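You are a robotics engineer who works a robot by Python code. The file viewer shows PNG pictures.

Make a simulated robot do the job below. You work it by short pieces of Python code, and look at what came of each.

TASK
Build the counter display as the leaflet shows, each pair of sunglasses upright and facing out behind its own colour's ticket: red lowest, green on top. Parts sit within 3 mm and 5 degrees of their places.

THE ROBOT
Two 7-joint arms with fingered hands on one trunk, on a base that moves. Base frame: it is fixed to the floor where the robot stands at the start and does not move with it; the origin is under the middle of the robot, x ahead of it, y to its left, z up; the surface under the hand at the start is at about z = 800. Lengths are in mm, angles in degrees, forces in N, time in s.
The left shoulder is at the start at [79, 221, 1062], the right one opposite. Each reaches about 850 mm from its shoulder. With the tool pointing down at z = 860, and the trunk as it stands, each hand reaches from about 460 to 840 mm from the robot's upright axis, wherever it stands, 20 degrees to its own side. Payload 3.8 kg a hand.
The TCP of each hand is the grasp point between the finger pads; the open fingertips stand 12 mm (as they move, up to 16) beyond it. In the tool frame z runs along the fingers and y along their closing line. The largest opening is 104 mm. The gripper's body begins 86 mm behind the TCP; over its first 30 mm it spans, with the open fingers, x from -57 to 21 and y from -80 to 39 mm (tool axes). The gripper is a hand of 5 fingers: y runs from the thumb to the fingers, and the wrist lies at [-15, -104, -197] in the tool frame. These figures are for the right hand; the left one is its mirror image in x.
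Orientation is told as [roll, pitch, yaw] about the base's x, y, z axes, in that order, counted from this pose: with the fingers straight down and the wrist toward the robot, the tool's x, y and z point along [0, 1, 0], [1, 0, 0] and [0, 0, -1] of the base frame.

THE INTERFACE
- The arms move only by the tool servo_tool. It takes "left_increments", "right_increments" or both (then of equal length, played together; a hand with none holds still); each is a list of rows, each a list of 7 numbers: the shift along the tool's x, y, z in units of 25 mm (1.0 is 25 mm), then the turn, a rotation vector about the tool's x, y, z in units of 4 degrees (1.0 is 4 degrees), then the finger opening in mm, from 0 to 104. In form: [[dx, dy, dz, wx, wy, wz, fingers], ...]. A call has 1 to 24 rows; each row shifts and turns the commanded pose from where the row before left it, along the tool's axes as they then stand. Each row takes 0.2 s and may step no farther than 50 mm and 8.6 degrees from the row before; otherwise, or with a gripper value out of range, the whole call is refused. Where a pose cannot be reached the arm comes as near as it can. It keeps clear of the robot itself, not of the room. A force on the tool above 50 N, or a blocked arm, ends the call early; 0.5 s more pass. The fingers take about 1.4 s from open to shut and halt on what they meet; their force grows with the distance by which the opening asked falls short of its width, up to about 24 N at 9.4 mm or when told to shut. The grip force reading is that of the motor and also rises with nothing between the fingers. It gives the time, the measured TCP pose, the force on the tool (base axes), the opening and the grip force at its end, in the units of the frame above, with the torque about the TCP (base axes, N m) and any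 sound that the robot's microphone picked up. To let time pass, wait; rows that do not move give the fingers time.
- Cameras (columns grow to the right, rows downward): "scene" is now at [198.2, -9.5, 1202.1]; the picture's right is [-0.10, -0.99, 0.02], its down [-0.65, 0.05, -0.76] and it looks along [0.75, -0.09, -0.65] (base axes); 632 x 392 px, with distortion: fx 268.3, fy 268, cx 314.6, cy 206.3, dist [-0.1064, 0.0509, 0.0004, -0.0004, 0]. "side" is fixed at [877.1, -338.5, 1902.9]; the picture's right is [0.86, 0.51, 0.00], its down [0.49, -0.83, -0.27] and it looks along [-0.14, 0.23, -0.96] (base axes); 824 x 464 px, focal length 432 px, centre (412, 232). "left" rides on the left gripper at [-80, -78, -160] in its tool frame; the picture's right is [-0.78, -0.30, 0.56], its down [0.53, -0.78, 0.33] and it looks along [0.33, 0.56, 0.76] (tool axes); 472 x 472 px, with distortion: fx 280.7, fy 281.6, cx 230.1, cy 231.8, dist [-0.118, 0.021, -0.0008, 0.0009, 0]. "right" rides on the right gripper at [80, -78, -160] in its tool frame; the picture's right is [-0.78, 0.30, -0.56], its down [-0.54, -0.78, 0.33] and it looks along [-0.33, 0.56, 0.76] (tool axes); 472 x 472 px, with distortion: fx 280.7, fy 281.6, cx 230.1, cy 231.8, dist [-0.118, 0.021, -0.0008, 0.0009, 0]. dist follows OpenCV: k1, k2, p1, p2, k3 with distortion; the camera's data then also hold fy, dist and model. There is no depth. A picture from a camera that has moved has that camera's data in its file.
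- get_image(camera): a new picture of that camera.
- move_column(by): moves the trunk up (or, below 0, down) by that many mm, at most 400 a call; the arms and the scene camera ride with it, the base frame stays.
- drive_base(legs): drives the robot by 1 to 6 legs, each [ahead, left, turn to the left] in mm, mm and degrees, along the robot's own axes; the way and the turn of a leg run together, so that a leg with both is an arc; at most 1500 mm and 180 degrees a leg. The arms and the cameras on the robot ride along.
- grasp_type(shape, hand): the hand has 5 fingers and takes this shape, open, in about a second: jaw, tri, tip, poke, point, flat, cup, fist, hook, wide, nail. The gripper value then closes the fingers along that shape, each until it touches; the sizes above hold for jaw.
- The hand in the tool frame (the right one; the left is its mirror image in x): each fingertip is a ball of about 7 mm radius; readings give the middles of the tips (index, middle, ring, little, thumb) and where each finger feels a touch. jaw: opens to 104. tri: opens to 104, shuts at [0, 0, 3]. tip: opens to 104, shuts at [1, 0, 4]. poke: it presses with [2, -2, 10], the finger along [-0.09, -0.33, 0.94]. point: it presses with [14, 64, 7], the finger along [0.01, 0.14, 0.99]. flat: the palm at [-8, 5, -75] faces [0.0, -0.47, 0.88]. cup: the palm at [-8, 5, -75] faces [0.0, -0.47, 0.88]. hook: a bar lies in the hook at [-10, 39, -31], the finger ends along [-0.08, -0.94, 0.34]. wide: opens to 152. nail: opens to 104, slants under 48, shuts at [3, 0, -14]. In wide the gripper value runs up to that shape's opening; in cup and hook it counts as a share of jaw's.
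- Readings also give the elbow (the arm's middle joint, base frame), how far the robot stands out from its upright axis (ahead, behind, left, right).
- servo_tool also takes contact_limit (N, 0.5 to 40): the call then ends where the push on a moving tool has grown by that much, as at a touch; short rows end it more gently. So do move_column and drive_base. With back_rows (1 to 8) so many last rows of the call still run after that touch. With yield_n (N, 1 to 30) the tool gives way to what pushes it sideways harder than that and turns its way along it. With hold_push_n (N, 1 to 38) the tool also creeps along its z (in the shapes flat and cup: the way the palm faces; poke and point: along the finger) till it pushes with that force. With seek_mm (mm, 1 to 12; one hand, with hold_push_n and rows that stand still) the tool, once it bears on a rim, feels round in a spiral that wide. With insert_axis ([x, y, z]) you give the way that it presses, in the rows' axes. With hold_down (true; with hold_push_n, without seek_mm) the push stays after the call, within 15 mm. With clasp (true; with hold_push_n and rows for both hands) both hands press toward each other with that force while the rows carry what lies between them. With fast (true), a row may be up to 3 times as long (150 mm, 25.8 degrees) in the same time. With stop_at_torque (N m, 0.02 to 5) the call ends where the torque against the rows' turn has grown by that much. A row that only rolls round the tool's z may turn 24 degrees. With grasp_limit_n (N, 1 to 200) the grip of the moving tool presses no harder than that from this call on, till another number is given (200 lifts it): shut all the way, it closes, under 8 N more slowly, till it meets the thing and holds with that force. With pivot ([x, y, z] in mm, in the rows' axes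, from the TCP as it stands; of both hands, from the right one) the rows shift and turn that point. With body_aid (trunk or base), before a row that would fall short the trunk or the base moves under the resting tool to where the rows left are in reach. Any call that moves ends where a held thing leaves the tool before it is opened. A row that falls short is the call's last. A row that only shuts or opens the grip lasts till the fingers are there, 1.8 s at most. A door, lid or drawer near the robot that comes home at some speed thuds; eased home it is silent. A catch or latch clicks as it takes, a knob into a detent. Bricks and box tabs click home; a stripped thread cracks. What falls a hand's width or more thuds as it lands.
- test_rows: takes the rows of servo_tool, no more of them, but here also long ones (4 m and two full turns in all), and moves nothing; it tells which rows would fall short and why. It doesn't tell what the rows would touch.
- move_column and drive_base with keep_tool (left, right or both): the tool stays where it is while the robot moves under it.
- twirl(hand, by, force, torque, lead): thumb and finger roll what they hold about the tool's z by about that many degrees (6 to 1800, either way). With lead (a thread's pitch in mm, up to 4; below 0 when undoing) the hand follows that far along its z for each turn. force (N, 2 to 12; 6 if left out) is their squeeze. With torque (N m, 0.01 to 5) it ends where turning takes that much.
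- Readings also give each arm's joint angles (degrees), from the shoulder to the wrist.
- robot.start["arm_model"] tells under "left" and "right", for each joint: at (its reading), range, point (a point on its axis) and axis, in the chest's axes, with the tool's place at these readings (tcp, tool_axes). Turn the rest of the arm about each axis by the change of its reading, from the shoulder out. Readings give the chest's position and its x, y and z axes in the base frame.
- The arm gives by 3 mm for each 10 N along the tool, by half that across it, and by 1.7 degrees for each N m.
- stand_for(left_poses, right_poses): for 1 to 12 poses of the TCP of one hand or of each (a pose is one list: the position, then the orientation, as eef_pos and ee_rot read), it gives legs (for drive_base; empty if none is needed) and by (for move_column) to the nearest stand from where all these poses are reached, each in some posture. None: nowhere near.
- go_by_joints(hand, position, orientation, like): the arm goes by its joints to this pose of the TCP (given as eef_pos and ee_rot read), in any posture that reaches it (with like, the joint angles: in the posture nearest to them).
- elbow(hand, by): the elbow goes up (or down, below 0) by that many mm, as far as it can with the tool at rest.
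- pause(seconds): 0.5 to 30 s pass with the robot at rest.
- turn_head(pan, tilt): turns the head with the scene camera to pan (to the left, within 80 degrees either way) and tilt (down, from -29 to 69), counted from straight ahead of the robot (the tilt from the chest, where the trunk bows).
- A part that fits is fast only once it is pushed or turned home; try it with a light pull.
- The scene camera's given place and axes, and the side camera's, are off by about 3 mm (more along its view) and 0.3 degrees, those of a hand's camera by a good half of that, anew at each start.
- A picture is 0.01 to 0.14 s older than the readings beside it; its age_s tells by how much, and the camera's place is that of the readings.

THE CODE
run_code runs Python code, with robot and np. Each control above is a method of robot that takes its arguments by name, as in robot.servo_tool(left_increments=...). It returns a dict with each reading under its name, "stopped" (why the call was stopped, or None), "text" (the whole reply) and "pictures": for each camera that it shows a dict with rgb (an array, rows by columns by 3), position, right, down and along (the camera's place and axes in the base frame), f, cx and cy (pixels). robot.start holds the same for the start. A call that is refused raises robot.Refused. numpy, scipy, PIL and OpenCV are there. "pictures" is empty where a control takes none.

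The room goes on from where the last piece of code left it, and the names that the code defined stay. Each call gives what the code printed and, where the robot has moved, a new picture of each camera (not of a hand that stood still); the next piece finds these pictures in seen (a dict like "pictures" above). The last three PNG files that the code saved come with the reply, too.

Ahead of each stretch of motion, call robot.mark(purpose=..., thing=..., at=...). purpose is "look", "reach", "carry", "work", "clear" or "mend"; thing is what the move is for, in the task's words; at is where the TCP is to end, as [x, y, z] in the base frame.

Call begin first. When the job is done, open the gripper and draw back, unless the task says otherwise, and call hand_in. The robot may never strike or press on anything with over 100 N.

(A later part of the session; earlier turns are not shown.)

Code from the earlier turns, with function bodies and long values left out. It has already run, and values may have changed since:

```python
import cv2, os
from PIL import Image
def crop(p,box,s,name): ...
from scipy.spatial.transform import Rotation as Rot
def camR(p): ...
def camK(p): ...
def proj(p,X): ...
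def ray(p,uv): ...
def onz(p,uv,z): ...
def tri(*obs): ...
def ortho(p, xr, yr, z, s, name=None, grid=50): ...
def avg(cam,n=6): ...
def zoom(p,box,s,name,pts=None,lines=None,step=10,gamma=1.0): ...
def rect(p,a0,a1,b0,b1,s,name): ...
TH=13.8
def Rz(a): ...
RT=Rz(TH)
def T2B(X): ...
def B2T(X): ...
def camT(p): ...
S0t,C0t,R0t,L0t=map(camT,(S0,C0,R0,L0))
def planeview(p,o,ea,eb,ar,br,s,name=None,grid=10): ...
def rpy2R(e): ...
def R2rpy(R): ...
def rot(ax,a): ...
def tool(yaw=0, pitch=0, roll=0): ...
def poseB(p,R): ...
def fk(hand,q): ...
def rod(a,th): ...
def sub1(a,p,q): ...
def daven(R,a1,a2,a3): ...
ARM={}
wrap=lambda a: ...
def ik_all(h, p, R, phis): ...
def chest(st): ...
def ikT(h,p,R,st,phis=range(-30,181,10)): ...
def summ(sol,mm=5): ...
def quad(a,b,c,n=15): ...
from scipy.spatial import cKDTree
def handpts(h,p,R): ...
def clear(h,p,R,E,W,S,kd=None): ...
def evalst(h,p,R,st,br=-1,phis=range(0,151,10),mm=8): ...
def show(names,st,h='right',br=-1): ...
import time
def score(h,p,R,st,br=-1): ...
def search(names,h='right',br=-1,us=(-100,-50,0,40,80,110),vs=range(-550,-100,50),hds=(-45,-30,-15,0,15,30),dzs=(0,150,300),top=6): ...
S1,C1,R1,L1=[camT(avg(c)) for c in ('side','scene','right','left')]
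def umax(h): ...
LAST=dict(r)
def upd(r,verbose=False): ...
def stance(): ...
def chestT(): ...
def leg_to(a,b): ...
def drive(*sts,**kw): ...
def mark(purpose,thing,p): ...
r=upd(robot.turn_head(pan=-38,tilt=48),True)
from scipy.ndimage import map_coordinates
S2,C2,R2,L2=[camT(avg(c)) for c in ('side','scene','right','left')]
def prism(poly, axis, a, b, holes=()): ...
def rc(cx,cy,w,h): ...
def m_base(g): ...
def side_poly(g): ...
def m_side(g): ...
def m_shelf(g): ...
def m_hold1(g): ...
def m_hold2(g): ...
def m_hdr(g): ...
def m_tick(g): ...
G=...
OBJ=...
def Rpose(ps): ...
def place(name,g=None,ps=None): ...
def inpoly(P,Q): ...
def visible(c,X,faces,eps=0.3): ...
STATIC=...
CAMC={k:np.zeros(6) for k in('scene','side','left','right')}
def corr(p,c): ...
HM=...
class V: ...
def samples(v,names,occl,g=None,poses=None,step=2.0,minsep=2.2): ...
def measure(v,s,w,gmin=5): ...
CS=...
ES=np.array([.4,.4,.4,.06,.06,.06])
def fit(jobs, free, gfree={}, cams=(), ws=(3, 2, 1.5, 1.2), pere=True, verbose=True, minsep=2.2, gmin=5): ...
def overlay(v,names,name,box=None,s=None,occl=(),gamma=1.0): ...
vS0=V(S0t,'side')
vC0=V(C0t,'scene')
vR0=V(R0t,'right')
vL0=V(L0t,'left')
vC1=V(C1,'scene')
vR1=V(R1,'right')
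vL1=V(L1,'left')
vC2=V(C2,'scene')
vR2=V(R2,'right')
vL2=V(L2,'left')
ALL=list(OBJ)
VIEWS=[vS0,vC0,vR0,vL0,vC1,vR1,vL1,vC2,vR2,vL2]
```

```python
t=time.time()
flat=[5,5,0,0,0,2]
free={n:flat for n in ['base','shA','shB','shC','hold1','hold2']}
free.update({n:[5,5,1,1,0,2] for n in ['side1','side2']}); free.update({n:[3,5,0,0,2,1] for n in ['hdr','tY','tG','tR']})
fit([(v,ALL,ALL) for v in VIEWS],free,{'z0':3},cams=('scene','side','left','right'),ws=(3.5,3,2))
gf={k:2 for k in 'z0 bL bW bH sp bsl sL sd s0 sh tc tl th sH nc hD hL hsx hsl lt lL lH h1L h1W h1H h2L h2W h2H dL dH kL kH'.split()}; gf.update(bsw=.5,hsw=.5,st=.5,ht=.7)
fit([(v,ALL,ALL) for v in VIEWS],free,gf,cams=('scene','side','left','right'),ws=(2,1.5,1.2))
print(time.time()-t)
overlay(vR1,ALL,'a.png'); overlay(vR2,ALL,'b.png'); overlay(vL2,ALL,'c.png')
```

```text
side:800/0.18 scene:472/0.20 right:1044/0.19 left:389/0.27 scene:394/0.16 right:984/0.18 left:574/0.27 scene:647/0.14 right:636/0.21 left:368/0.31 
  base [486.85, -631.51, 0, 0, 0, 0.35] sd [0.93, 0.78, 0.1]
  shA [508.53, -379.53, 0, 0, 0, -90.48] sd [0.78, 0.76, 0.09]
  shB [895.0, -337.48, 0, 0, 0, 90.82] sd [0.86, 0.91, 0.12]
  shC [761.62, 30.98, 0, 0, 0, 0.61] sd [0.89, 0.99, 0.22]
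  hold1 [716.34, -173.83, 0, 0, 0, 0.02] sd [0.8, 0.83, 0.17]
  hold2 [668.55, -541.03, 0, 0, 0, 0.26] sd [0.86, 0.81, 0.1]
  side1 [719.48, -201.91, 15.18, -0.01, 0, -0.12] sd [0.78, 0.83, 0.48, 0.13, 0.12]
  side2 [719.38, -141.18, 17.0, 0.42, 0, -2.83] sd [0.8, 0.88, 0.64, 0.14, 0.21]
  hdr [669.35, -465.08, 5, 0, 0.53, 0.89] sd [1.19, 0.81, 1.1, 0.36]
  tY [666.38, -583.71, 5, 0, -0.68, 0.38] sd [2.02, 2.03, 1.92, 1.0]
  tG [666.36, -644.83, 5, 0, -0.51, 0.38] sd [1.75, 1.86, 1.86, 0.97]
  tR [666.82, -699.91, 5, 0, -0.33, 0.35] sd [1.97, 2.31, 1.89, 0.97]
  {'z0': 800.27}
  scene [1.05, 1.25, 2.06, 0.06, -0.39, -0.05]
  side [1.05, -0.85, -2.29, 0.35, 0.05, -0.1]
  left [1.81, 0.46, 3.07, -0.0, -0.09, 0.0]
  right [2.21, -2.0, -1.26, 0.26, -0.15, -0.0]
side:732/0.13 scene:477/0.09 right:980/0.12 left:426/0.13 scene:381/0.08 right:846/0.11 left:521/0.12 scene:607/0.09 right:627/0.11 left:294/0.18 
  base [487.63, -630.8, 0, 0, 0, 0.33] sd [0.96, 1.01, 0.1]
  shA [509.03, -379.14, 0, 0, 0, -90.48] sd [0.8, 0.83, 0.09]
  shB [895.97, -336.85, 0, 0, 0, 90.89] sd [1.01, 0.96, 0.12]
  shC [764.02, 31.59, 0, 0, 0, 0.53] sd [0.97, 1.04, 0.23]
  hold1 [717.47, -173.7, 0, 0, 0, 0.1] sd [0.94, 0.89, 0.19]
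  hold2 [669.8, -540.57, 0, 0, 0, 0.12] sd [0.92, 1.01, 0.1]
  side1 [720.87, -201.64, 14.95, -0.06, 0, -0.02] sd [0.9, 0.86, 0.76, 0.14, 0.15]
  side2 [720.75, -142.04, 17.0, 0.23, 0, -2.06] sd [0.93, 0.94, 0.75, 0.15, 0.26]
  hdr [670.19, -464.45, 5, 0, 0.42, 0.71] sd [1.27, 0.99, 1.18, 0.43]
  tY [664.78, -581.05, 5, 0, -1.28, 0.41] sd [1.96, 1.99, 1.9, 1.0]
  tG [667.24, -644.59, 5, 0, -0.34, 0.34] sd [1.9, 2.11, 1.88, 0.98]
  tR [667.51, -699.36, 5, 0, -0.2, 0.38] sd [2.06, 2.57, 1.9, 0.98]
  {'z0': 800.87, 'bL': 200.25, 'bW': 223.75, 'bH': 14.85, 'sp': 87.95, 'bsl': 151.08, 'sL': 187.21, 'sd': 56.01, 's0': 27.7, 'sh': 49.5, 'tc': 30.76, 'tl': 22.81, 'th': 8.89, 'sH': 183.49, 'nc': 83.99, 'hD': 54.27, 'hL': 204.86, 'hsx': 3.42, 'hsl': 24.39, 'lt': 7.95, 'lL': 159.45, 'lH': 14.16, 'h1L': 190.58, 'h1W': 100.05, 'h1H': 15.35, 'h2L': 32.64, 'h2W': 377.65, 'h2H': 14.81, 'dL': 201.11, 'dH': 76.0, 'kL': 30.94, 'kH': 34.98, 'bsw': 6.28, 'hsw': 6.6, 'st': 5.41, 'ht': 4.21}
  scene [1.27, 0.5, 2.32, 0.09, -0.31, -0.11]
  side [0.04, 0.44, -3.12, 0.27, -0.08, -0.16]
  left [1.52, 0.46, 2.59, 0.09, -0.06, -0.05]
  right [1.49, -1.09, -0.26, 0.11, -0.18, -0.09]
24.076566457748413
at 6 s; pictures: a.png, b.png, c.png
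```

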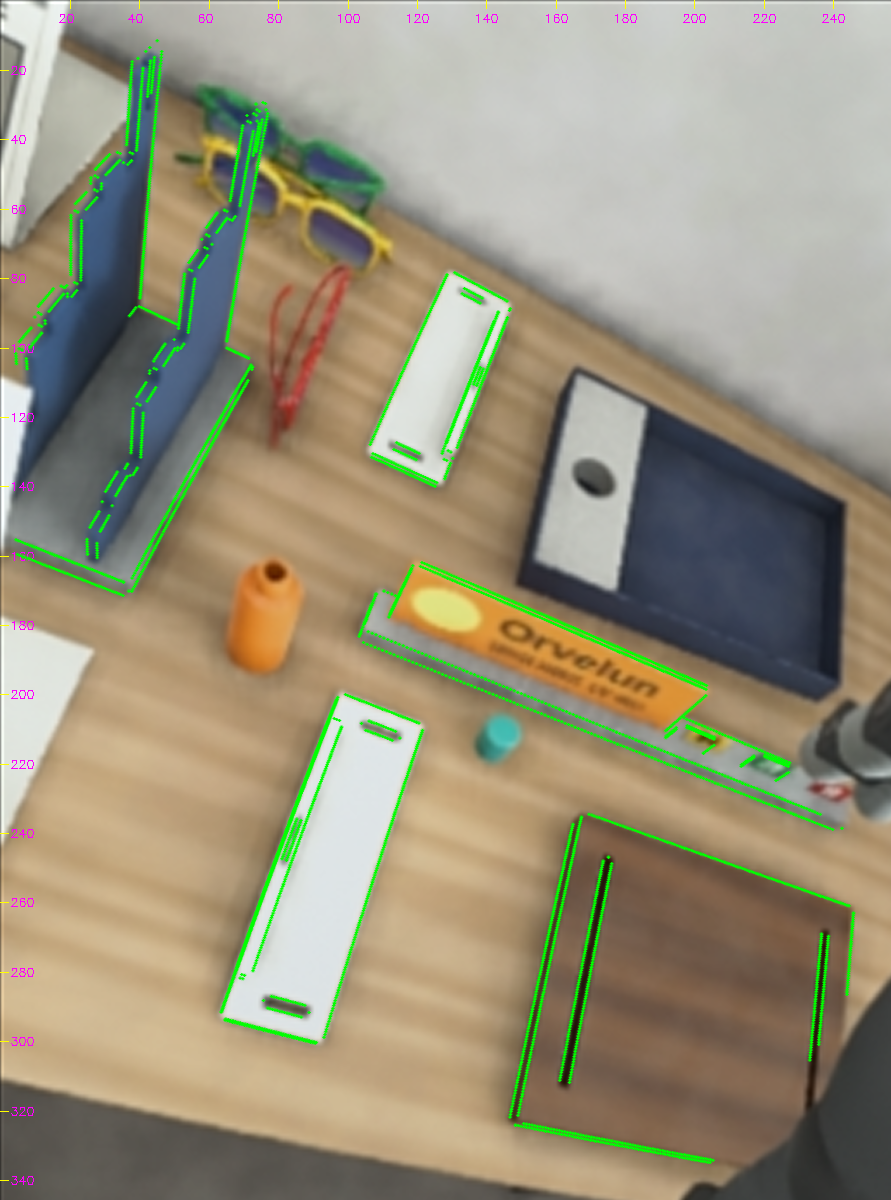

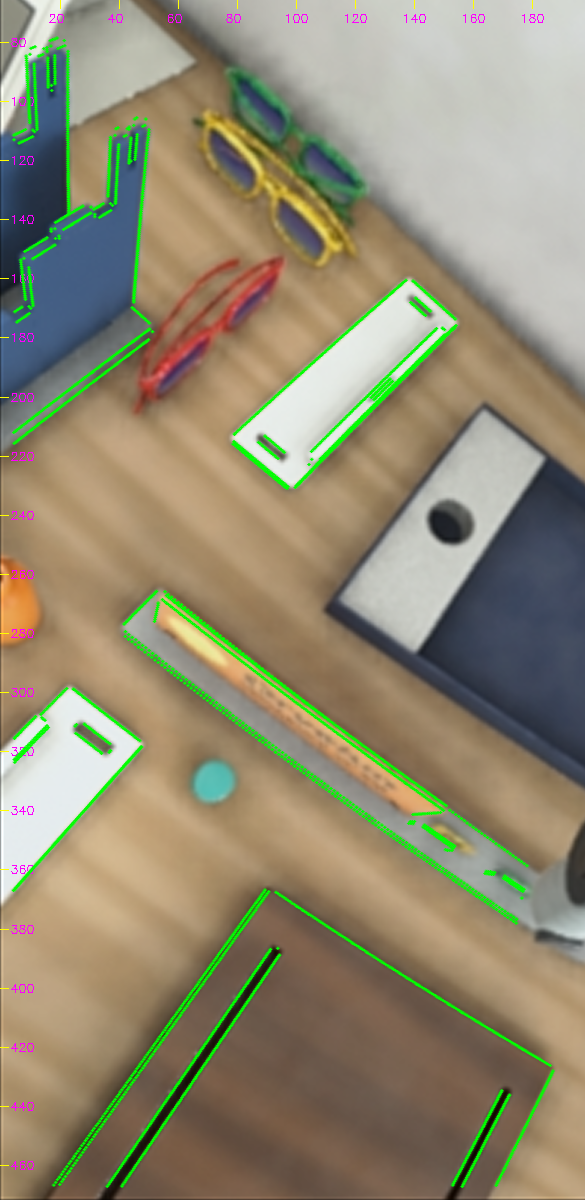

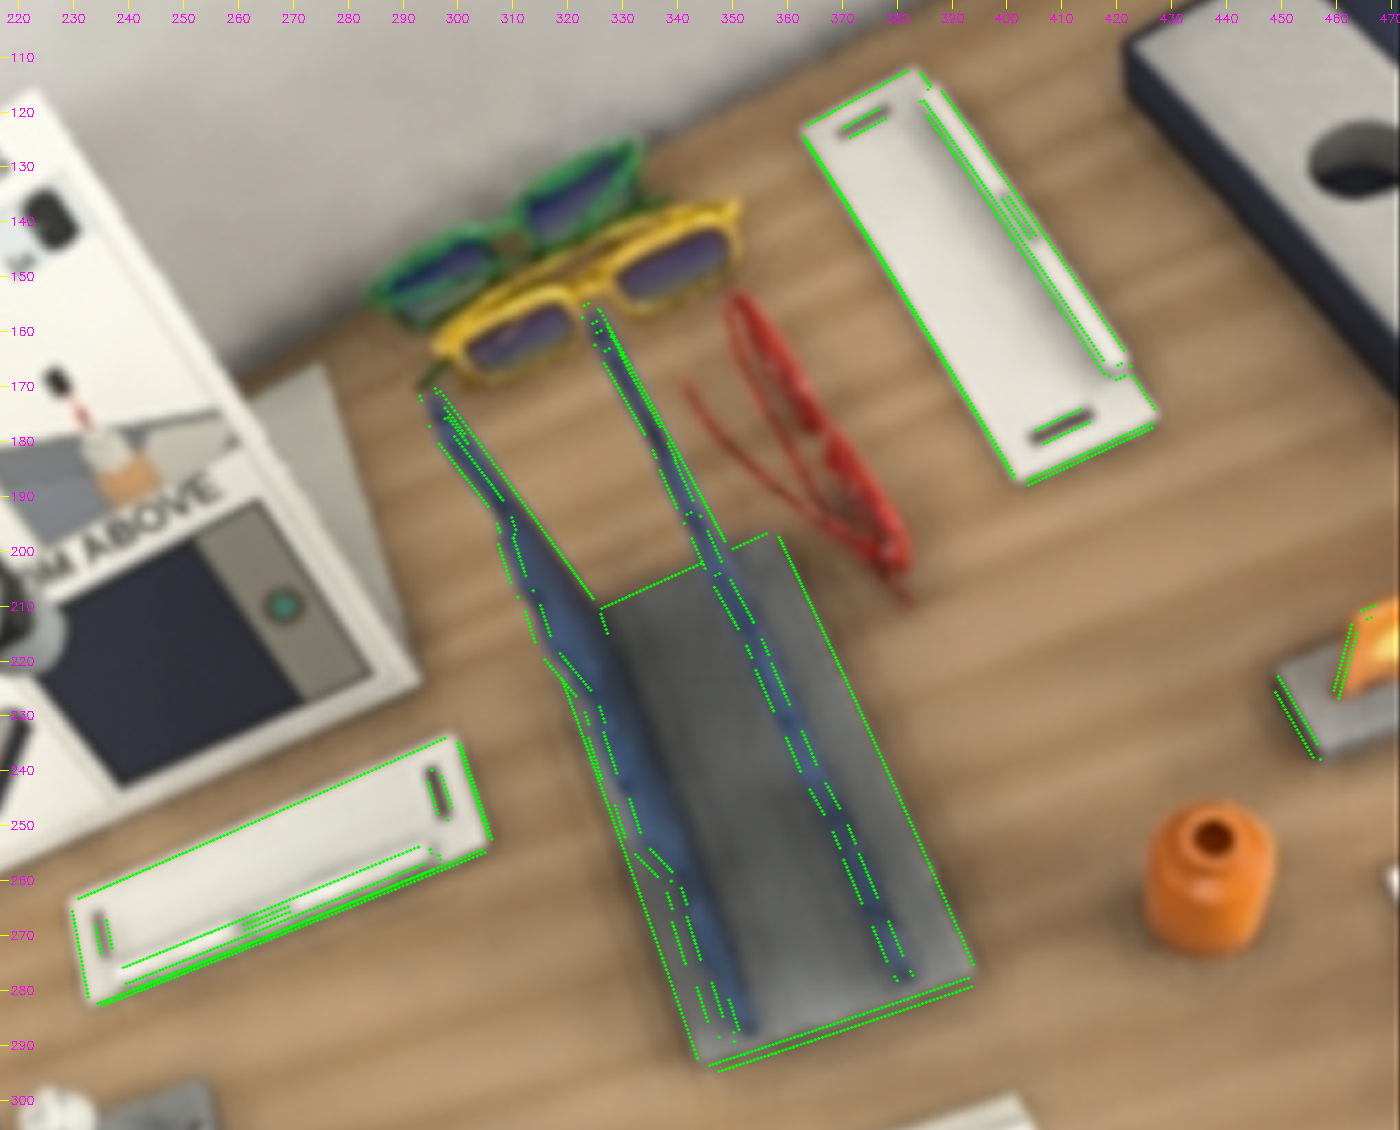

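```python
OBJ['side2'][1]=[720.8,-145.7,15,0,0,0]; OBJ['tY'][1]=[669.5,-595,5,0,0,.2]; OBJ['tG'][1]=[669.7,-650,5,0,0,.2]; OBJ['tR'][1]=[670,-705,5,0,0,.2]
fit([(v,ALL,ALL) for v in VIEWS],free,gf,cams=('scene','side','left','right'),ws=(1.5,1.2))
from scipy.spatial.transform import Slerp
def cur(h='right'): return B2T(LAST[h+'_eef_pos']), RT.T@rpy2R(LAST[h+'_ee_rot'])
def fkT(h,q):
    c,Rc=chestT(); p,R,pts,ax=fk(h,q); return c+Rc@p,Rc@R,pts@Rc.T+c
def jsim(h,q1,kd=None,n=11):
    q0=np.array(LAST[h+'_joint angles'])
    for s in np.linspace(0,1,n):
        q=q0+(q1-q0)*s; p,R,pts=fkT(h,q); print(f'{s:.1f}',p,'z',R[:,2].round(2).tolist(),'E',pts[3],'W',pts[5],'c',round(clear(h,p,R,pts[3],pts[5],pts[1],kd)))
pre=np.array([752,-215,1075.]); 
sol=[x for x in ikT('right',pre,tool(90),chestT(),range(30,101,10)) if x[1][5]<0 and x[1][1]<110]
for x in sol: print(x[0],x[1],round(x[2]),x[3])
q1=[x for x in sol if x[0]==60][0][1]; jsim('right',q1)
print(cur('left')[0])
```

```text
side:741/0.13 scene:479/0.09 right:996/0.12 left:388/0.12 scene:381/0.08 right:870/0.11 left:489/0.11 scene:608/0.08 right:627/0.11 left:411/0.14 
  base [487.97, -630.83, 0, 0, 0, 0.33] sd [0.95, 1.01, 0.1]
  shA [509.35, -379.08, 0, 0, 0, -90.48] sd [0.8, 0.82, 0.09]
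  shB [896.44, -336.77, 0, 0, 0, 90.9] sd [1.0, 0.96, 0.12]
  shC [764.68, 31.64, 0, 0, 0, 0.49] sd [0.94, 1.03, 0.2]
  hold1 [718.33, -173.69, 0, 0, 0, 0.11] sd [0.93, 0.86, 0.18]
  hold2 [670.24, -540.56, 0, 0, 0, 0.11] sd [0.92, 1.01, 0.1]
  side1 [721.18, -201.59, 14.98, -0.09, 0, 0.04] sd [0.86, 0.85, 0.7, 0.14, 0.14]
  side2 [721.16, -145.3, 14.72, 0.11, 0, 0.16] sd [0.88, 0.88, 0.7, 0.15, 0.19]
  hdr [670.73, -464.08, 5, 0, -0.3, 0.6] sd [1.24, 0.98, 1.06, 0.46]
  tY [669.37, -591.94, 5, 0, -0.12, 0.19] sd [1.95, 1.79, 1.89, 0.98]
  tG [669.82, -647.09, 5, 0, -0.09, 0.17] sd [1.92, 2.08, 1.88, 0.97]
  tR [670.79, -702.83, 5, 0, 0.01, 0.22] sd [1.94, 2.35, 1.88, 0.97]
  {'z0': 801.0, 'bL': 200.32, 'bW': 223.84, 'bH': 14.82, 'sp': 87.99, 'bsl': 150.89, 'sL': 187.74, 'sd': 56.11, 's0': 29.04, 'sh': 48.44, 'tc': 30.65, 'tl': 23.61, 'th': 9.21, 'sH': 182.21, 'nc': 84.03, 'hD': 54.3, 'hL': 204.99, 'hsx': 3.43, 'hsl': 24.46, 'lt': 7.94, 'lL': 159.91, 'lH': 14.05, 'h1L': 191.13, 'h1W': 99.97, 'h1H': 14.85, 'h2L': 32.67, 'h2W': 377.75, 'h2H': 14.73, 'dL': 200.53, 'dH': 76.0, 'kL': 31.3, 'kH': 34.19, 'bsw': 6.19, 'hsw': 6.43, 'st': 5.43, 'ht': 4.16}
  scene [1.17, 0.25, 2.13, 0.09, -0.3, -0.11]
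  side [0.25, 0.43, -3.75, 0.27, -0.09, -0.17]
  left [1.42, 0.6, 2.75, 0.08, -0.06, -0.02]
  right [1.57, -1.3, -0.41, 0.1, -0.19, -0.09]
30 [ 68.4  10.9 -28.1  55.1  65.4 -93.9 -54.7] 21 [ 483.5 -447.1 1163.4]
40 [ 71.1  15.  -37.4  55.1  74.4 -89.8 -53.2] 25 [ 487.1 -463.4 1175. ]
50 [ 74.5  18.6 -47.1  55.1  83.4 -85.6 -52.4] 29 [ 490.1 -477.5 1189.3]
60 [ 78.6  21.6 -57.3  55.1  92.4 -81.2 -52.2] 34 [ 492.5 -488.9 1205.9]
70 [ 83.3  23.9 -67.8  55.1 101.5 -76.9 -52.8] 38 [ 494.  -497.5 1224.3]
80 [ 88.4  25.3 -78.7  55.1 110.8 -72.7 -54. ] 42 [ 494.8 -502.7 1243.9]
90 [ 93.8  25.7 -89.7  55.1 120.5 -68.7 -56. ] 44 [ 494.7 -504.6 1264.1]
100 [  99.2   25.3 -100.8   55.1  130.5  -65.2  -58.8] 33 [ 493.8 -503.1 1284.4]
0.0 [ 659.3 -491.  1223.1] z [-0.0, -0.0, -1.0] E [ 358.7 -703.  1230.1] W [ 559.3 -524.2 1420.5] c 312
0.1 [ 662.9 -377.8 1252.7] z [-0.12, 0.52, -0.85] E [ 378.5 -688.5 1221.3] W [ 590.7 -520.6 1409. ] c 296
0.2 [ 662.2 -302.5 1329.8] z [-0.29, 0.87, -0.4] E [ 397.3 -672.  1213.9] W [ 620.9 -512.3 1395.5] c 293
0.3 [ 686.3 -282.7 1422.2] z [-0.32, 0.92, 0.21] E [ 415.1 -653.6 1208.1] W [ 649.5 -499.4 1380.5] c 272
0.4 [ 748.  -308.8 1486.1] z [-0.12, 0.68, 0.72] E [ 431.5 -633.5 1203.7] W [ 675.8 -482.1 1364.4] c 229
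0.5 [ 835.2 -351.3 1487.8] z [0.28, 0.29, 0.92] E [ 446.4 -612.  1200.8] W [ 699.4 -461.  1347.9] c 171
0.6 [ 916.3 -377.6 1420.6] z [0.7, -0.07, 0.71] E [ 459.6 -589.2 1199.4] W [ 719.8 -436.5 1331.4] c 117
0.7 [ 956.6 -368.3 1307.1] z [0.95, -0.24, 0.19] E [ 470.9 -565.2 1199.2] W [ 736.9 -409.4 1315.2] c 89
0.8 [ 936.2 -325.  1188.1] z [0.89, -0.23, -0.4] E [ 480.3 -540.4 1200.4] W [ 750.4 -380.4 1299.7] c 100
0.9 [ 859.5 -265.9 1103.3] z [0.52, -0.1, -0.85] E [ 487.5 -514.9 1202.6] W [ 760.5 -350.3 1285.3] c 150
1.0 [ 752.1 -215.2 1074.9] z [0.0, 0.0, -1.0] E [ 492.5 -489.  1205.9] W [ 767.1 -319.7 1272.2] c 193
[ 559.4 -125.7 1246.4]
at 6 s; pictures: none, as the robot has not moved
```

```python
pre=np.array([754,-205,1085.])
q1=[x for x in ikT('right',pre,tool(90),chestT(),[65]) if x[1][5]<0 and x[1][1]<110][0][1]
ps=poseB(pre,tool(90))
mark('reach','first side panel',pre)
try:
    r=upd(robot.go_by_joints(hand='right',position=ps[:3],orientation=ps[3:],like=[float(a) for a in q1]),True)
    print(cur()[0])
except robot.Refused as e: print('refused',e)
```

```text
time_s: 11.7
left_eef_pos: [573.2, 11.7, 1246.4]
left_ee_rot: [0.0, 0.1, 23.7]
left_ft_force: [0.5, -0.3, -0.1]
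left_wrist_torque: [0.03, -0.02, 0.01]
left_finger_gap: 103.5
left_grasp_force: 0.1
left_shape: jaw
left_fingertips: [[-5.5, 57.3, 2.9], [10.4, 58.6, 4.3], [28.0, 59.3, 0.6], [43.1, 57.8, -19.5], [0.2, -59.1, 1.7]]
left_joint angles: [90.3, 26.3, -54.6, 113.2, 61.4, -115.3, 69.2]
left_elbow: [336.8, 221.1, 1262.9]
right_eef_pos: [781.6, -19.6, 1084.7]
right_ee_rot: [0.1, 0.2, 103.7]
right_ft_force: [-0.1, -0.1, 0.3]
right_wrist_torque: [-0.02, 0.04, 0.0]
right_finger_gap: 103.9
right_grasp_force: 0.1
right_shape: jaw
right_fingertips: [[6.1, 57.7, 2.5], [-11.1, 59.2, 4.2], [-27.6, 59.5, -0.1], [-44.0, 57.3, -18.5], [0.1, -58.5, 1.7]]
right_joint angles: [81.1, 20.0, -59.1, 52.7, 93.6, -81.1, -51.9]
right_elbow: [593.2, -348.0, 1216.1]
trunk travel left (down, up): [-330.0, 126.0]
robot x, y, heading: [196.6, -196.6, 23.9]
stands out: [672.0, 384.0, 398.0, 375.0]
chest position: [182.0, -205.7, 1259.1]
chest axes: [[0.9138, 0.4038, -0.0443], [-0.4042, 0.9147, -0.0001], [0.0405, 0.018, 0.999]]
head pan, tilt: [-37.9, 48.0]
[ 754.4 -205.5 1084.7]
at 12 s; pictures: scene, right, side
```

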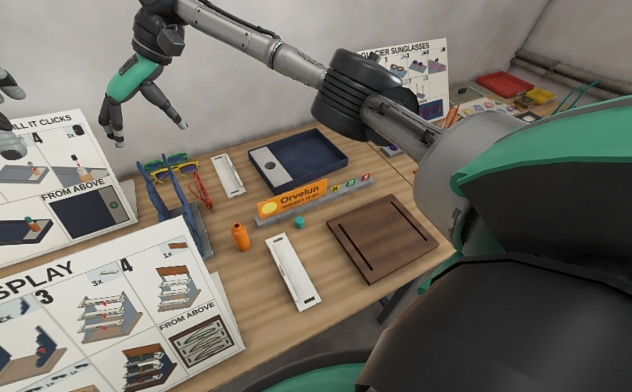

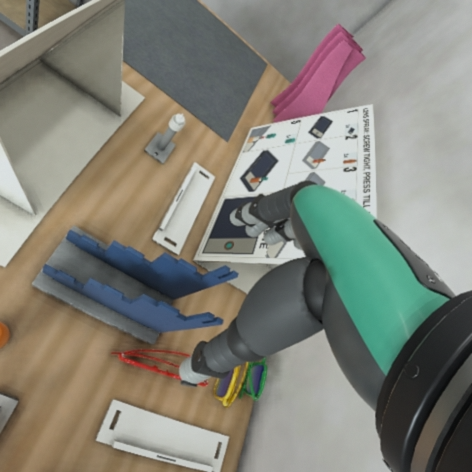

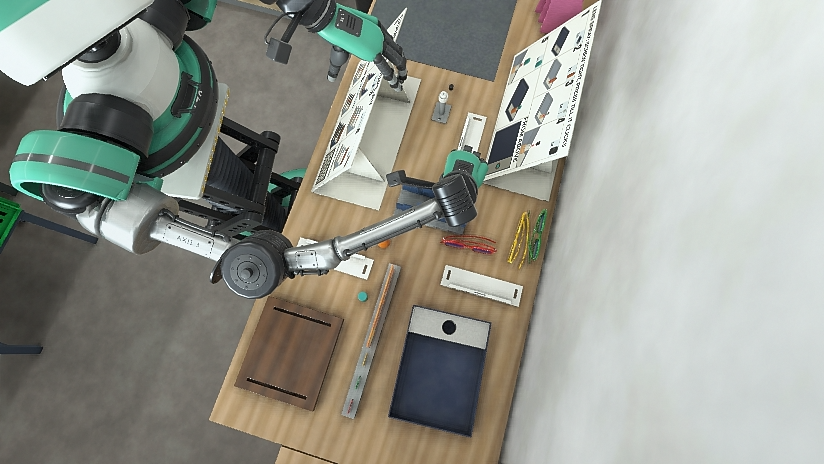

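```python
vR3=V(camT(avg('right')),'right'); VIEWS.append(vR3)
fit([(v,ALL,ALL) for v in VIEWS],free,gf,cams=('scene','side','left','right'),ws=(2.5,1.5,1.2))
overlay(vR3,['side1','side2','hold1'],'a.png',occl=ALL)
zoom(vR3.p,(20,215,250,350),6,'b.png')
r=upd(robot.grasp_type(shape='tri',hand='right')); print(r['right_fingertips'],r['right_finger_gap'])
```

```text
side:743/0.13 scene:474/0.09 right:982/0.12 left:380/0.13 scene:385/0.08 right:861/0.11 left:471/0.11 scene:602/0.08 right:618/0.12 left:396/0.16 right:648/0.13 
  base [486.78, -629.79, 0, 0, 0, 0.35] sd [0.73, 0.71, 0.1]
  shA [507.95, -378.14, 0, 0, 0, -90.47] sd [0.48, 0.48, 0.09]
  shB [895.04, -335.77, 0, 0, 0, 90.9] sd [0.74, 0.7, 0.1]
  shC [763.12, 33.02, 0, 0, 0, 0.51] sd [0.66, 0.75, 0.15]
  hold1 [718.06, -172.5, 0, 0, 0, 0.17] sd [0.6, 0.55, 0.17]
  hold2 [668.89, -539.5, 0, 0, 0, 0.12] sd [0.68, 0.75, 0.1]
  side1 [719.83, -200.53, 14.46, -0.04, 0, 0.08] sd [0.57, 0.54, 0.66, 0.12, 0.12]
  side2 [719.71, -144.21, 14.36, 0.13, 0, 0.16] sd [0.56, 0.57, 0.67, 0.13, 0.16]
  hdr [669.78, -463.04, 5, 0, -0.73, 0.5] sd [1.09, 0.74, 1.06, 0.44]
  tY [666.41, -589.45, 5, 0, -0.9, 0.17] sd [1.98, 1.71, 1.9, 0.98]
  tG [669.74, -647.14, 5, 0, -0.07, 0.17] sd [1.88, 1.98, 1.89, 0.97]
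  tR [670.8, -703.08, 5, 0, 0.05, 0.21] sd [1.94, 2.3, 1.9, 0.97]
  {'z0': 801.46, 'bL': 200.27, 'bW': 223.74, 'bH': 14.78, 'sp': 87.95, 'bsl': 150.78, 'sL': 187.6, 'sd': 56.09, 's0': 30.23, 'sh': 48.19, 'tc': 30.47, 'tl': 23.74, 'th': 9.11, 'sH': 178.92, 'nc': 84.11, 'hD': 54.2, 'hL': 204.95, 'hsx': 3.42, 'hsl': 24.48, 'lt': 7.91, 'lL': 159.86, 'lH': 14.01, 'h1L': 191.13, 'h1W': 100.2, 'h1H': 13.78, 'h2L': 32.54, 'h2W': 377.62, 'h2H': 14.73, 'dL': 200.35, 'dH': 76.0, 'kL': 31.34, 'kH': 32.64, 'bsw': 6.18, 'hsw': 6.37, 'st': 5.53, 'ht': 4.29}
  scene [1.12, 1.01, 0.77, 0.09, -0.27, -0.1]
  side [-0.07, 0.59, -3.54, 0.19, -0.06, -0.16]
  left [0.87, 1.57, 1.41, 0.13, -0.05, -0.03]
  right [0.82, 0.08, -1.61, 0.03, -0.18, -0.11]
[[8.2, 57.9, 2.7], [-8.7, 58.8, 4.0], [-24.9, -6.3, -49.7], [-37.6, -8.5, -55.8], [0.1, -58.5, 1.7]] 102.1
at 13 s; pictures: scene, side, a.png, b.png
```

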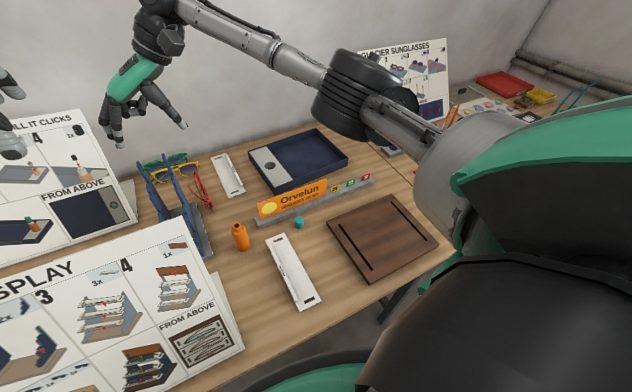

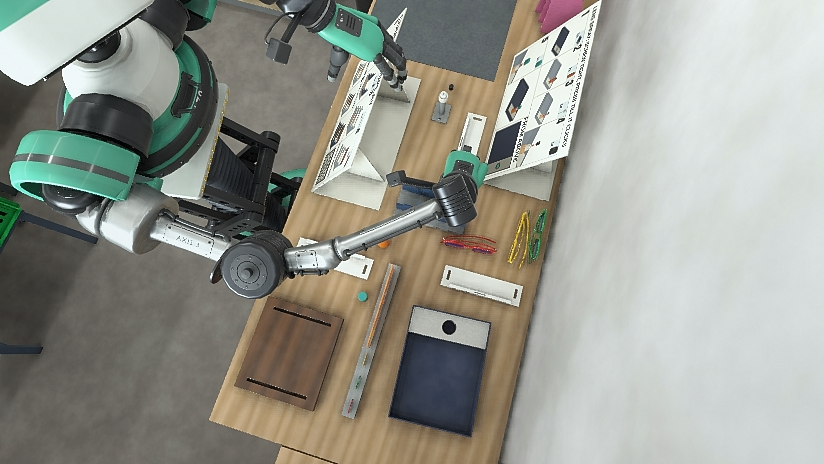

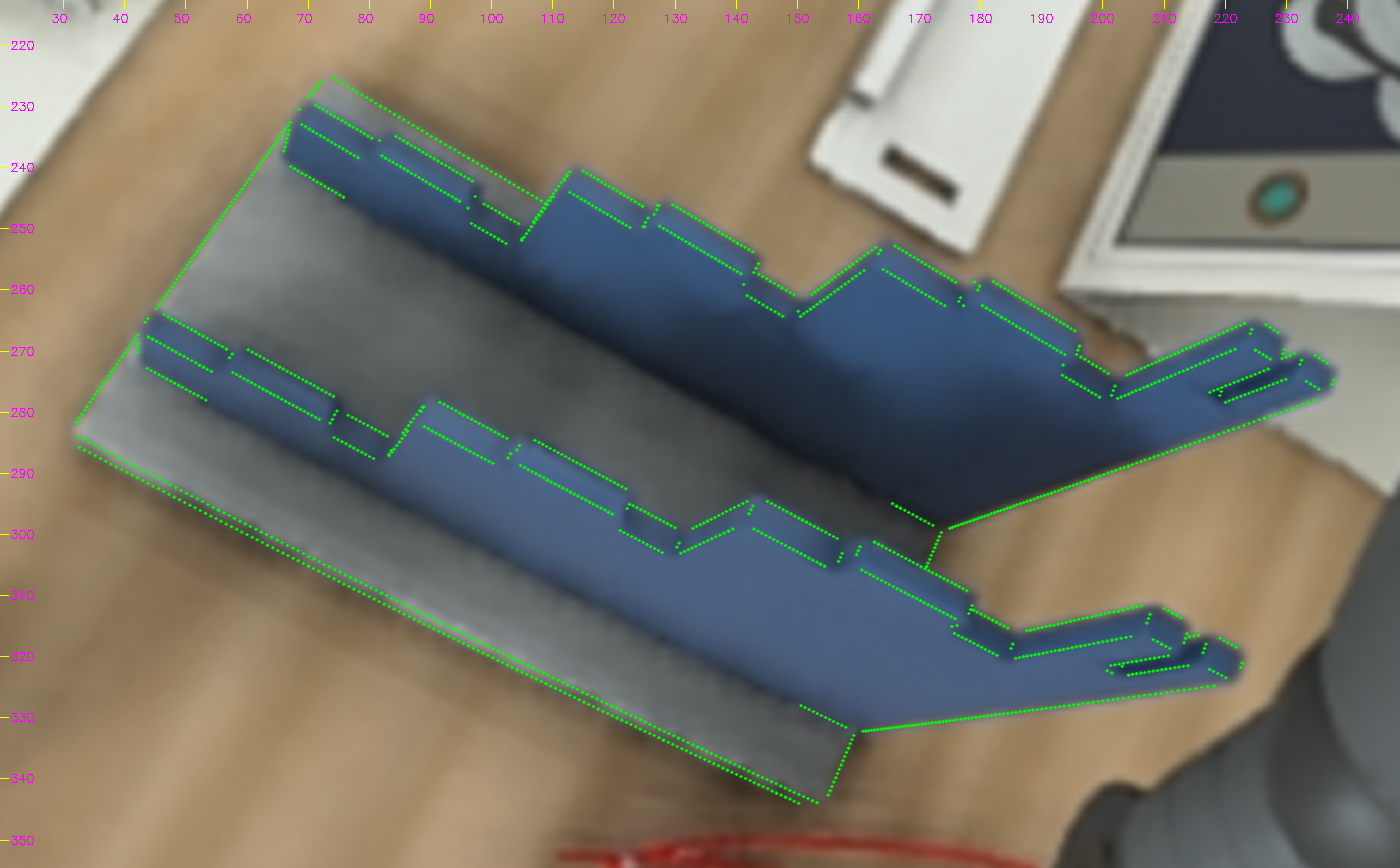

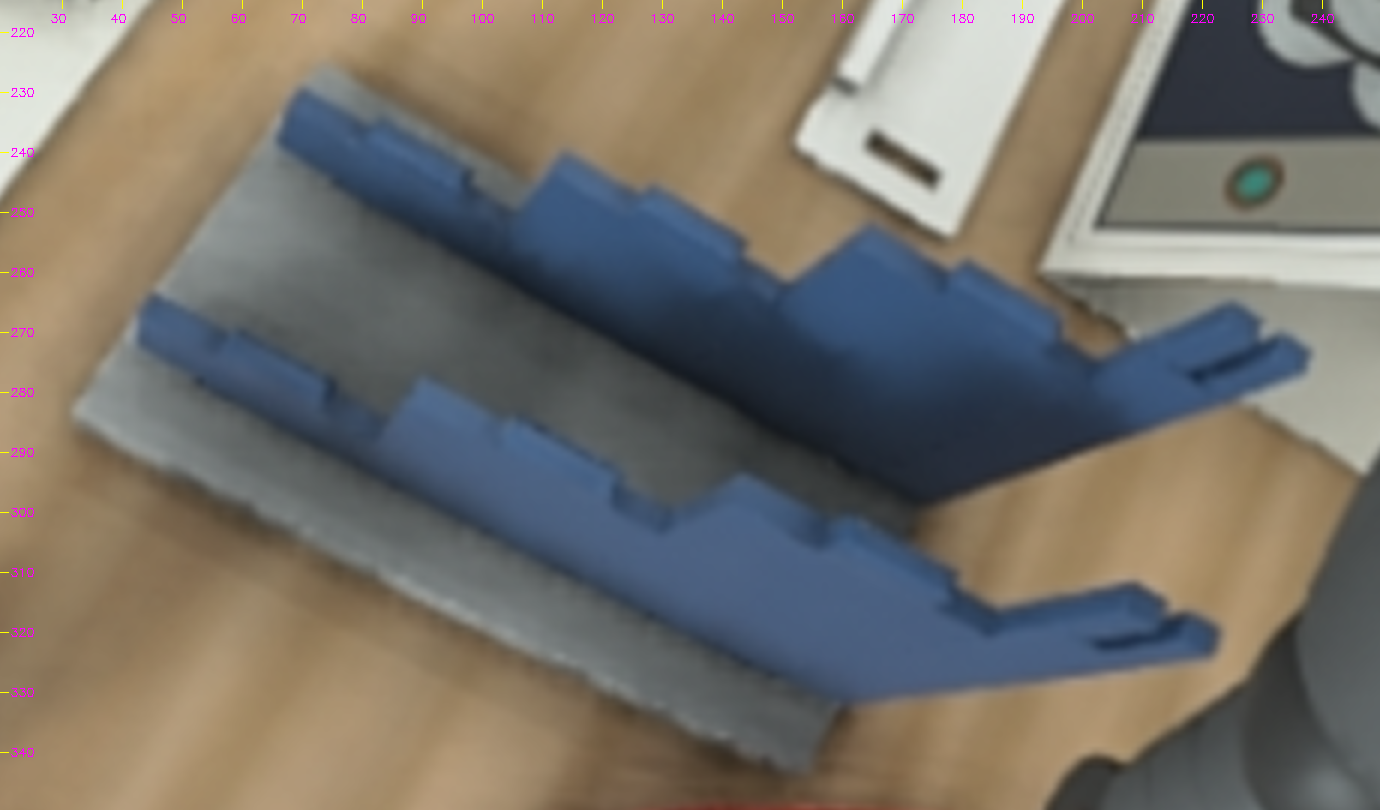

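```python
from scipy.ndimage import gaussian_filter1d
CMD={}
def start_pose(h):
    p,R=cur(h)
    if h in CMD and np.linalg.norm(CMD[h][0]-p)<2.5 and np.degrees(Rot.from_matrix(CMD[h][1].T@R).magnitude())<1.2: return CMD[h][0].copy(),CMD[h][1].copy()
    return p,R
GRIP={'right':104.,'left':104.}
def plan(wps,h='right',v=40,w=7,blend=25,n=None,start=None):
    p0,R0=start or start_pose(h); P=[p0];Rs=[R0];Gs=[GRIP[h]]
    for x in wps:
        P.append(np.array(x[0],float)); Rs.append(x[1] if len(x)>1 and x[1] is not None else Rs[-1]); Gs.append(x[2] if len(x)>2 else Gs[-1])
    P=np.array(P); Q=Rot.from_matrix(np.array(Rs))
    d=np.maximum(np.linalg.norm(np.diff(P,axis=0),axis=1)/v,np.degrees((Q[:-1].inv()*Q[1:]).magnitude())/w)+1e-6
    s=np.r_[0,np.cumsum(d)]; N=400; ss=np.linspace(0,s[-1],N); ss[-1]=s[-1]
    pp=np.stack([np.interp(ss,s,P[:,i]) for i in range(3)],1); qq=Slerp(s,Q)(ss).as_quat(); gg=np.interp(ss,s,Gs)
    for i in range(1,N):
        if qq[i]@qq[i-1]<0: qq[i]*=-1
    if len(wps)>1 and blend>0:
        sg=min(blend/v/2/s[-1]*N,N/8); pad=N-1
        f=lambda a:gaussian_filter1d(np.pad(a,((pad,pad),(0,0)),'reflect',reflect_type='odd'),sg,axis=0)[pad:-pad]
        pp=f(pp); qq=f(qq)
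    if n is None: n=max(1,int(np.ceil(s[-1]+ (1.4 if s[-1]>1.5 else 0.4))))
    k=np.arange(n); vel=np.minimum(np.minimum(0.45+0.4*k,0.3+0.35*(n-1-k)),1); tt=np.cumsum(vel)/vel.sum()*(N-1)
    out=[]
    for t in tt:
        i=min(int(t),N-2); a=t-i; out.append((pp[i]*(1-a)+pp[i+1]*a,Rot.from_quat(qq[i]*(1-a)+qq[i+1]*a).as_matrix(),float(gg[i]*(1-a)+gg[i+1]*a)))
    return (p0,R0),out
def torows(st,poses):
    p,R=st; rows=[]
    for q,S,g in poses:
        rows.append([*map(float,R.T@(q-p)/25),*map(float,np.degrees(Rot.from_matrix(R.T@S).as_rotvec())/4),float(np.clip(g,0,152))]); p,R=q,S
    return rows
def rep(r,h='right'):
    p,R=cur(h); F=B2T(r[h+'_ft_force']); Tq=B2T(r[h+'_wrist_torque'])
    print('t',r['time_s'],'stop',r['stopped'],'| p',p,'rpy',R2rpy(R),'F',F,'T',Tq.round(2).tolist(),'gap',r[h+'_finger_gap'],'gf',r[h+'_grasp_force'],'q',np.round(r[h+'_joint angles']).astype(int).tolist(),'E',B2T(r[h+'_elbow']).round())
    known=('time_s','left_','right_eef','right_ee_rot','right_ft_force:','right_wrist','right_finger_gap','right_grasp','right_shape','right_joint','right_elbow','right_fingertips','trunk travel','robot x','stands out','chest','head pan','stopped')
    for l in r['text'].split('\n'):
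        if not l.startswith(known): print('   >',l)
def test(wps,h='right',**kw):
    st,ps=plan(wps,h,**kw); rows=torows(st,ps); t=robot.test_rows(**{h+'_increments':rows[:24]})['text']; print(len(rows),'rows:',t.split('\n')[0]); return ps
def go(wps,h='right',v=40,w=7,blend=25,n=None,hold=0,quiet=False,**kw):
    st,ps=plan(wps,h,v,w,blend,n); ps=ps+[ps[-1]]*hold; rows=torows(st,ps)
    for i in range(0,len(rows),24):
        r=upd(robot.servo_tool(**{h+'_increments':rows[i:i+24]},**kw))
        if r['stopped']: break
    GRIP[h]=ps[-1][2]
    if r['stopped'] or kw.get('hold_push_n') or kw.get('yield_n'): CMD.pop(h,None)
    else: CMD[h]=ps[-1][:2]
    if not quiet: rep(r,h)
    return r
def grip(g,h='right',n=1,**kw):
    r=upd(robot.servo_tool(**{h+'_increments':[[0,0,0,0,0,0,float(g)]]*n},**kw)); GRIP[h]=float(g); rep(r,h); print('   tips',r[h+'_fingertips']); return r
def pathcheck(ps,h='right',phi=None,kd=None):
    c,Rc=chestT(); S=c+Rc@ARM[h]['S']; out=[]
    for p,R,g in ps:
        o=evalst(h,p,R,chestT(),phis=[phi] if phi else range(20,121,20),mm=0)
        out.append([(x[0],int(x[1]),int(x[2])) for x in o]); print(p.round(),out[-1])
Rs=rot([0,1,0],-20)@tool(90); print(Rs[:,2])
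wp=[((738,-200.5,1005),Rs,30),((753,-200.5,930),Rs,28)]
test(wp,v=25,w=5)
mark('reach','first side panel',wp[-1][0])
r=go(wp,v=25,w=5)
```

```text
[ 0.3  0.  -0.9]
9 rows: every row is in reach
t 15.5 stop None | p [ 753.4 -198.6  930.5] rpy [-20.   -0.1  90.1] F [ 0.   0.1 -0.2] T [0.0, 0.01, 0.01] gap 27.5 gf 0.1 q [62, 29, -65, 73, 78, -52, -54] E [ 460. -529. 1132.]
   > right joints allow a turn about the tool's z of: [190.0, -60.0]
at 16 s; pictures: scene, right, side
```

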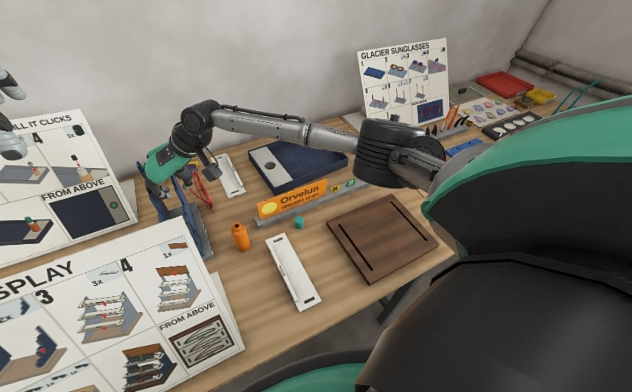

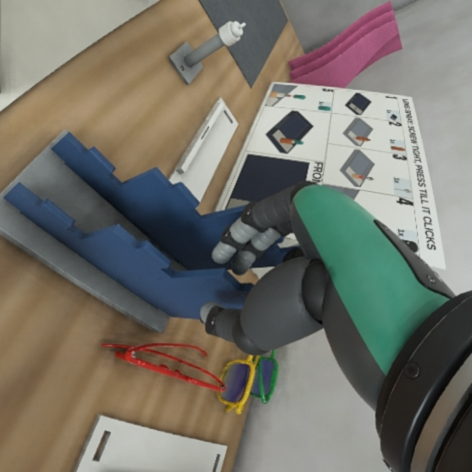

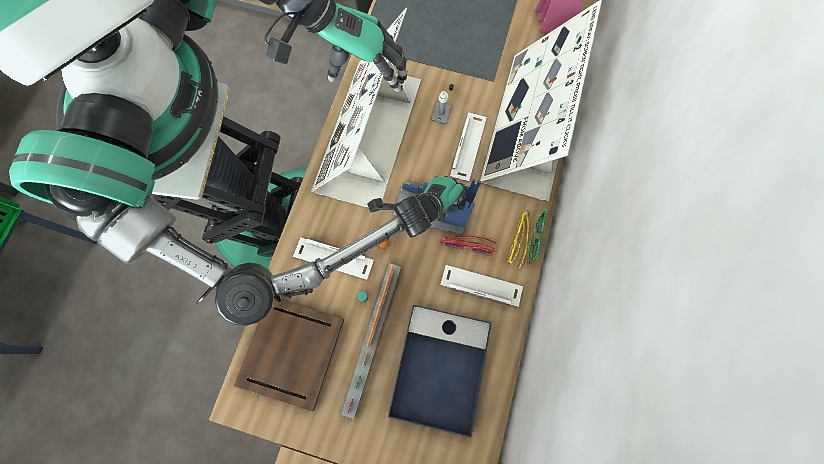

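```python
HM2=np.array([(194,312),(205,299),(232,302),(243,283),(212,270),(208,245),(238,210),(300,178),(345,185),(472,285),(472,472),(372,472),(370,390),(318,345),(255,360),(213,344)],float)
def shot(cam='right',mask=None,n=5):
    global LASTIMG
    ps=[robot.get_image(camera=cam) for _ in range(n)]
    p=dict(ps[-1]['pictures'][cam]); p['rgb']=np.mean([q['pictures'][cam]['rgb'].astype(float) for q in ps],0).round().astype(np.uint8)
    return V(camT(p),cam,masks=[] if mask is None else [mask],hand=mask is None)
vR4=shot('right',HM2); VIEWS.append(vR4)
fit([(v,ALL,ALL) for v in VIEWS],free,gf,cams=('scene','side','left','right'),ws=(3,2,1.2))
print('e',vR4.e.round(2).tolist())
overlay(vR4,['side1','side2','hold1'],'a.png',occl=ALL)
print(LAST['right_fingertips'])
p,R=cur(); print(np.array(LAST['right_fingertips'])@R.T+p)
print(p+R@[80,-78,-160],vR4.p['position'])
```

```text
side:779/0.13 scene:476/0.09 right:981/0.12 left:373/0.14 scene:369/0.08 right:848/0.11 left:493/0.12 scene:593/0.08 right:618/0.12 left:406/0.15 right:658/0.12 right:918/0.10 
  base [486.32, -629.71, 0, 0, 0, 0.34] sd [0.69, 0.58, 0.1]
  shA [507.68, -378.13, 0, 0, 0, -90.49] sd [0.44, 0.39, 0.09]
  shB [894.66, -335.88, 0, 0, 0, 90.88] sd [0.62, 0.64, 0.1]
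  shC [762.84, 32.88, 0, 0, 0, 0.5] sd [0.57, 0.66, 0.13]
  hold1 [717.83, -172.59, 0, 0, 0, 0.15] sd [0.49, 0.47, 0.1]
  hold2 [668.4, -539.49, 0, 0, 0, 0.11] sd [0.63, 0.66, 0.1]
  side1 [719.41, -200.61, 14.3, -0.03, 0, 0.11] sd [0.44, 0.46, 0.52, 0.09, 0.1]
  side2 [719.3, -144.24, 14.14, 0.15, 0, 0.17] sd [0.44, 0.5, 0.52, 0.12, 0.13]
  hdr [669.46, -463.09, 5, 0, -0.76, 0.46] sd [1.13, 0.69, 1.12, 0.46]
  tY [666.5, -582.6, 5, 0, -1.2, 0.25] sd [1.73, 1.79, 1.9, 1.0]
  tG [669.24, -647.1, 5, 0, -0.24, 0.17] sd [2.13, 2.24, 1.92, 0.98]
  tR [670.66, -703.43, 5, 0, 0.05, 0.16] sd [1.9, 2.27, 1.9, 0.97]
  {'z0': 801.44, 'bL': 200.22, 'bW': 223.76, 'bH': 14.72, 'sp': 87.96, 'bsl': 150.71, 'sL': 187.79, 'sd': 56.15, 's0': 30.21, 'sh': 48.06, 'tc': 30.91, 'tl': 23.92, 'th': 9.04, 'sH': 178.37, 'nc': 84.21, 'hD': 54.18, 'hL': 204.58, 'hsx': 3.37, 'hsl': 24.57, 'lt': 7.89, 'lL': 159.87, 'lH': 13.89, 'h1L': 191.15, 'h1W': 100.31, 'h1H': 13.47, 'h2L': 32.52, 'h2W': 377.51, 'h2H': 14.64, 'dL': 200.36, 'dH': 76.0, 'kL': 31.08, 'kH': 31.21, 'bsw': 6.17, 'hsw': 6.52, 'st': 5.69, 'ht': 4.11}
  scene [0.97, 1.25, 0.77, 0.09, -0.3, -0.1]
  side [-0.22, 0.45, -3.08, 0.2, -0.04, -0.19]
  left [0.93, 1.78, 1.47, 0.13, -0.07, -0.04]
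  right [0.48, 0.29, -1.59, 0.05, -0.19, -0.12]
e [0.12, 0.17, -0.06, 0.02, -0.02, -0.01]
[[7.2, 21.3, 4.1], [-8.7, 20.1, 3.6], [-25.0, -8.1, -55.1], [-36.6, -8.1, -62.0], [-0.4, -21.7, 3.1]]
[[ 748.  -177.3  924.2]
 [ 762.7 -178.5  930.1]
 [ 758.  -206.8  990.8]
 [ 766.6 -206.8 1001.3]
 [ 754.8 -220.3  927.7]]
[ 623.6 -277.1 1053.4] [ 622.6 -277.8 1054.1]
at 16 s; pictures: a.png
```

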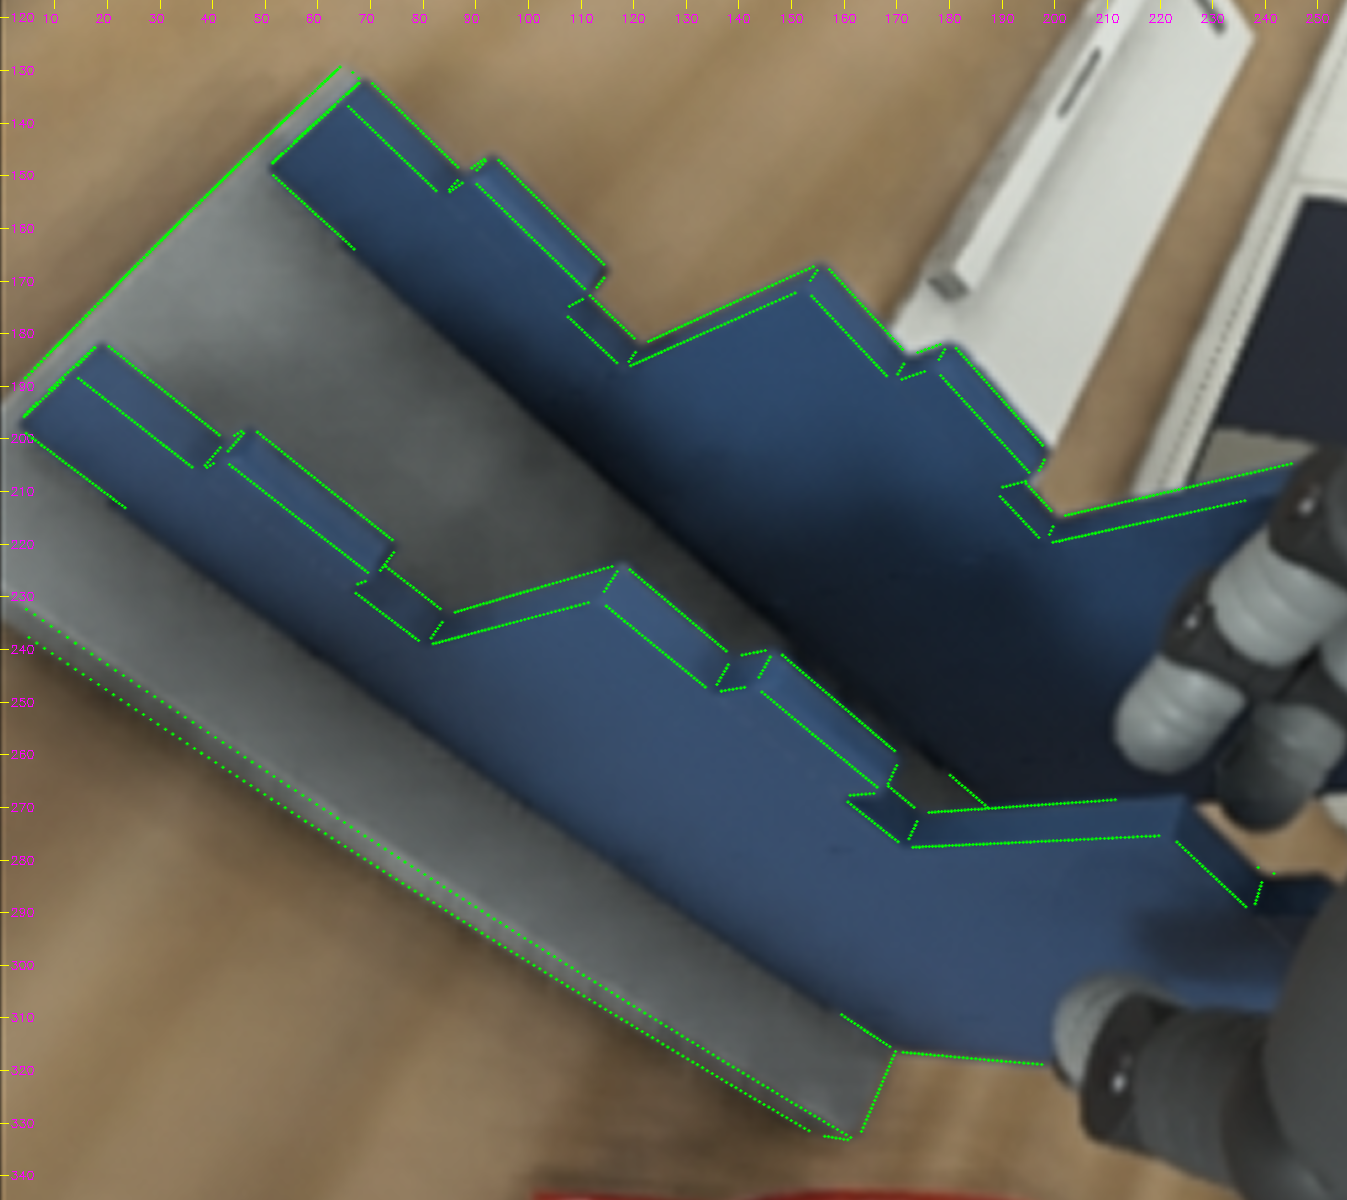

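```python
def rel(d,R=None,g=None,h='right',**kw):
    p,R0=start_pose(h); return go([(p+np.array(d,float),R0 if R is None else R@R0,GRIP[h] if g is None else g)],h,**kw)
r=rel((0,-1,0),g=20,n=1)
r=grip(0)
```

```text
t 16.2 stop None | p [ 753.3 -198.5  930.6] rpy [-20.   -0.1  90.1] F [ 0.2  0.  -0.3] T [0.04, -0.01, -0.02] gap 24.2 gf 4.2 q [62, 29, -65, 73, 78, -52, -54] E [ 460. -529. 1132.]
   > right joints allow a turn about the tool's z of: [190.0, -60.0]
t 17.5 stop None | p [ 753.4 -198.6  930.5] rpy [-20.   -0.1  90.1] F [0.3 0.3 0.1] T [-0.01, -0.01, 0.01] gap 2.6 gf 24.2 q [62, 29, -65, 73, 78, -52, -54] E [ 460. -529. 1132.]
   > right_mean force: [-0.07, -0.14, 0.32]
   > right_touch: [[8.5, 1.2, 4.7], [-8.2, 2.1, 4.6], -, -, [0.1, -3.7, 2.9]]
   > right joints allow a turn about the tool's z of: [190.0, -60.0]
   tips [[7.8, 6.9, 3.2], [-8.3, 7.2, 3.6], [-24.5, -6.4, -56.0], [-36.7, -7.7, -63.3], [-0.8, -9.2, 2.9]]
at 17 s; pictures: scene, right, side
```

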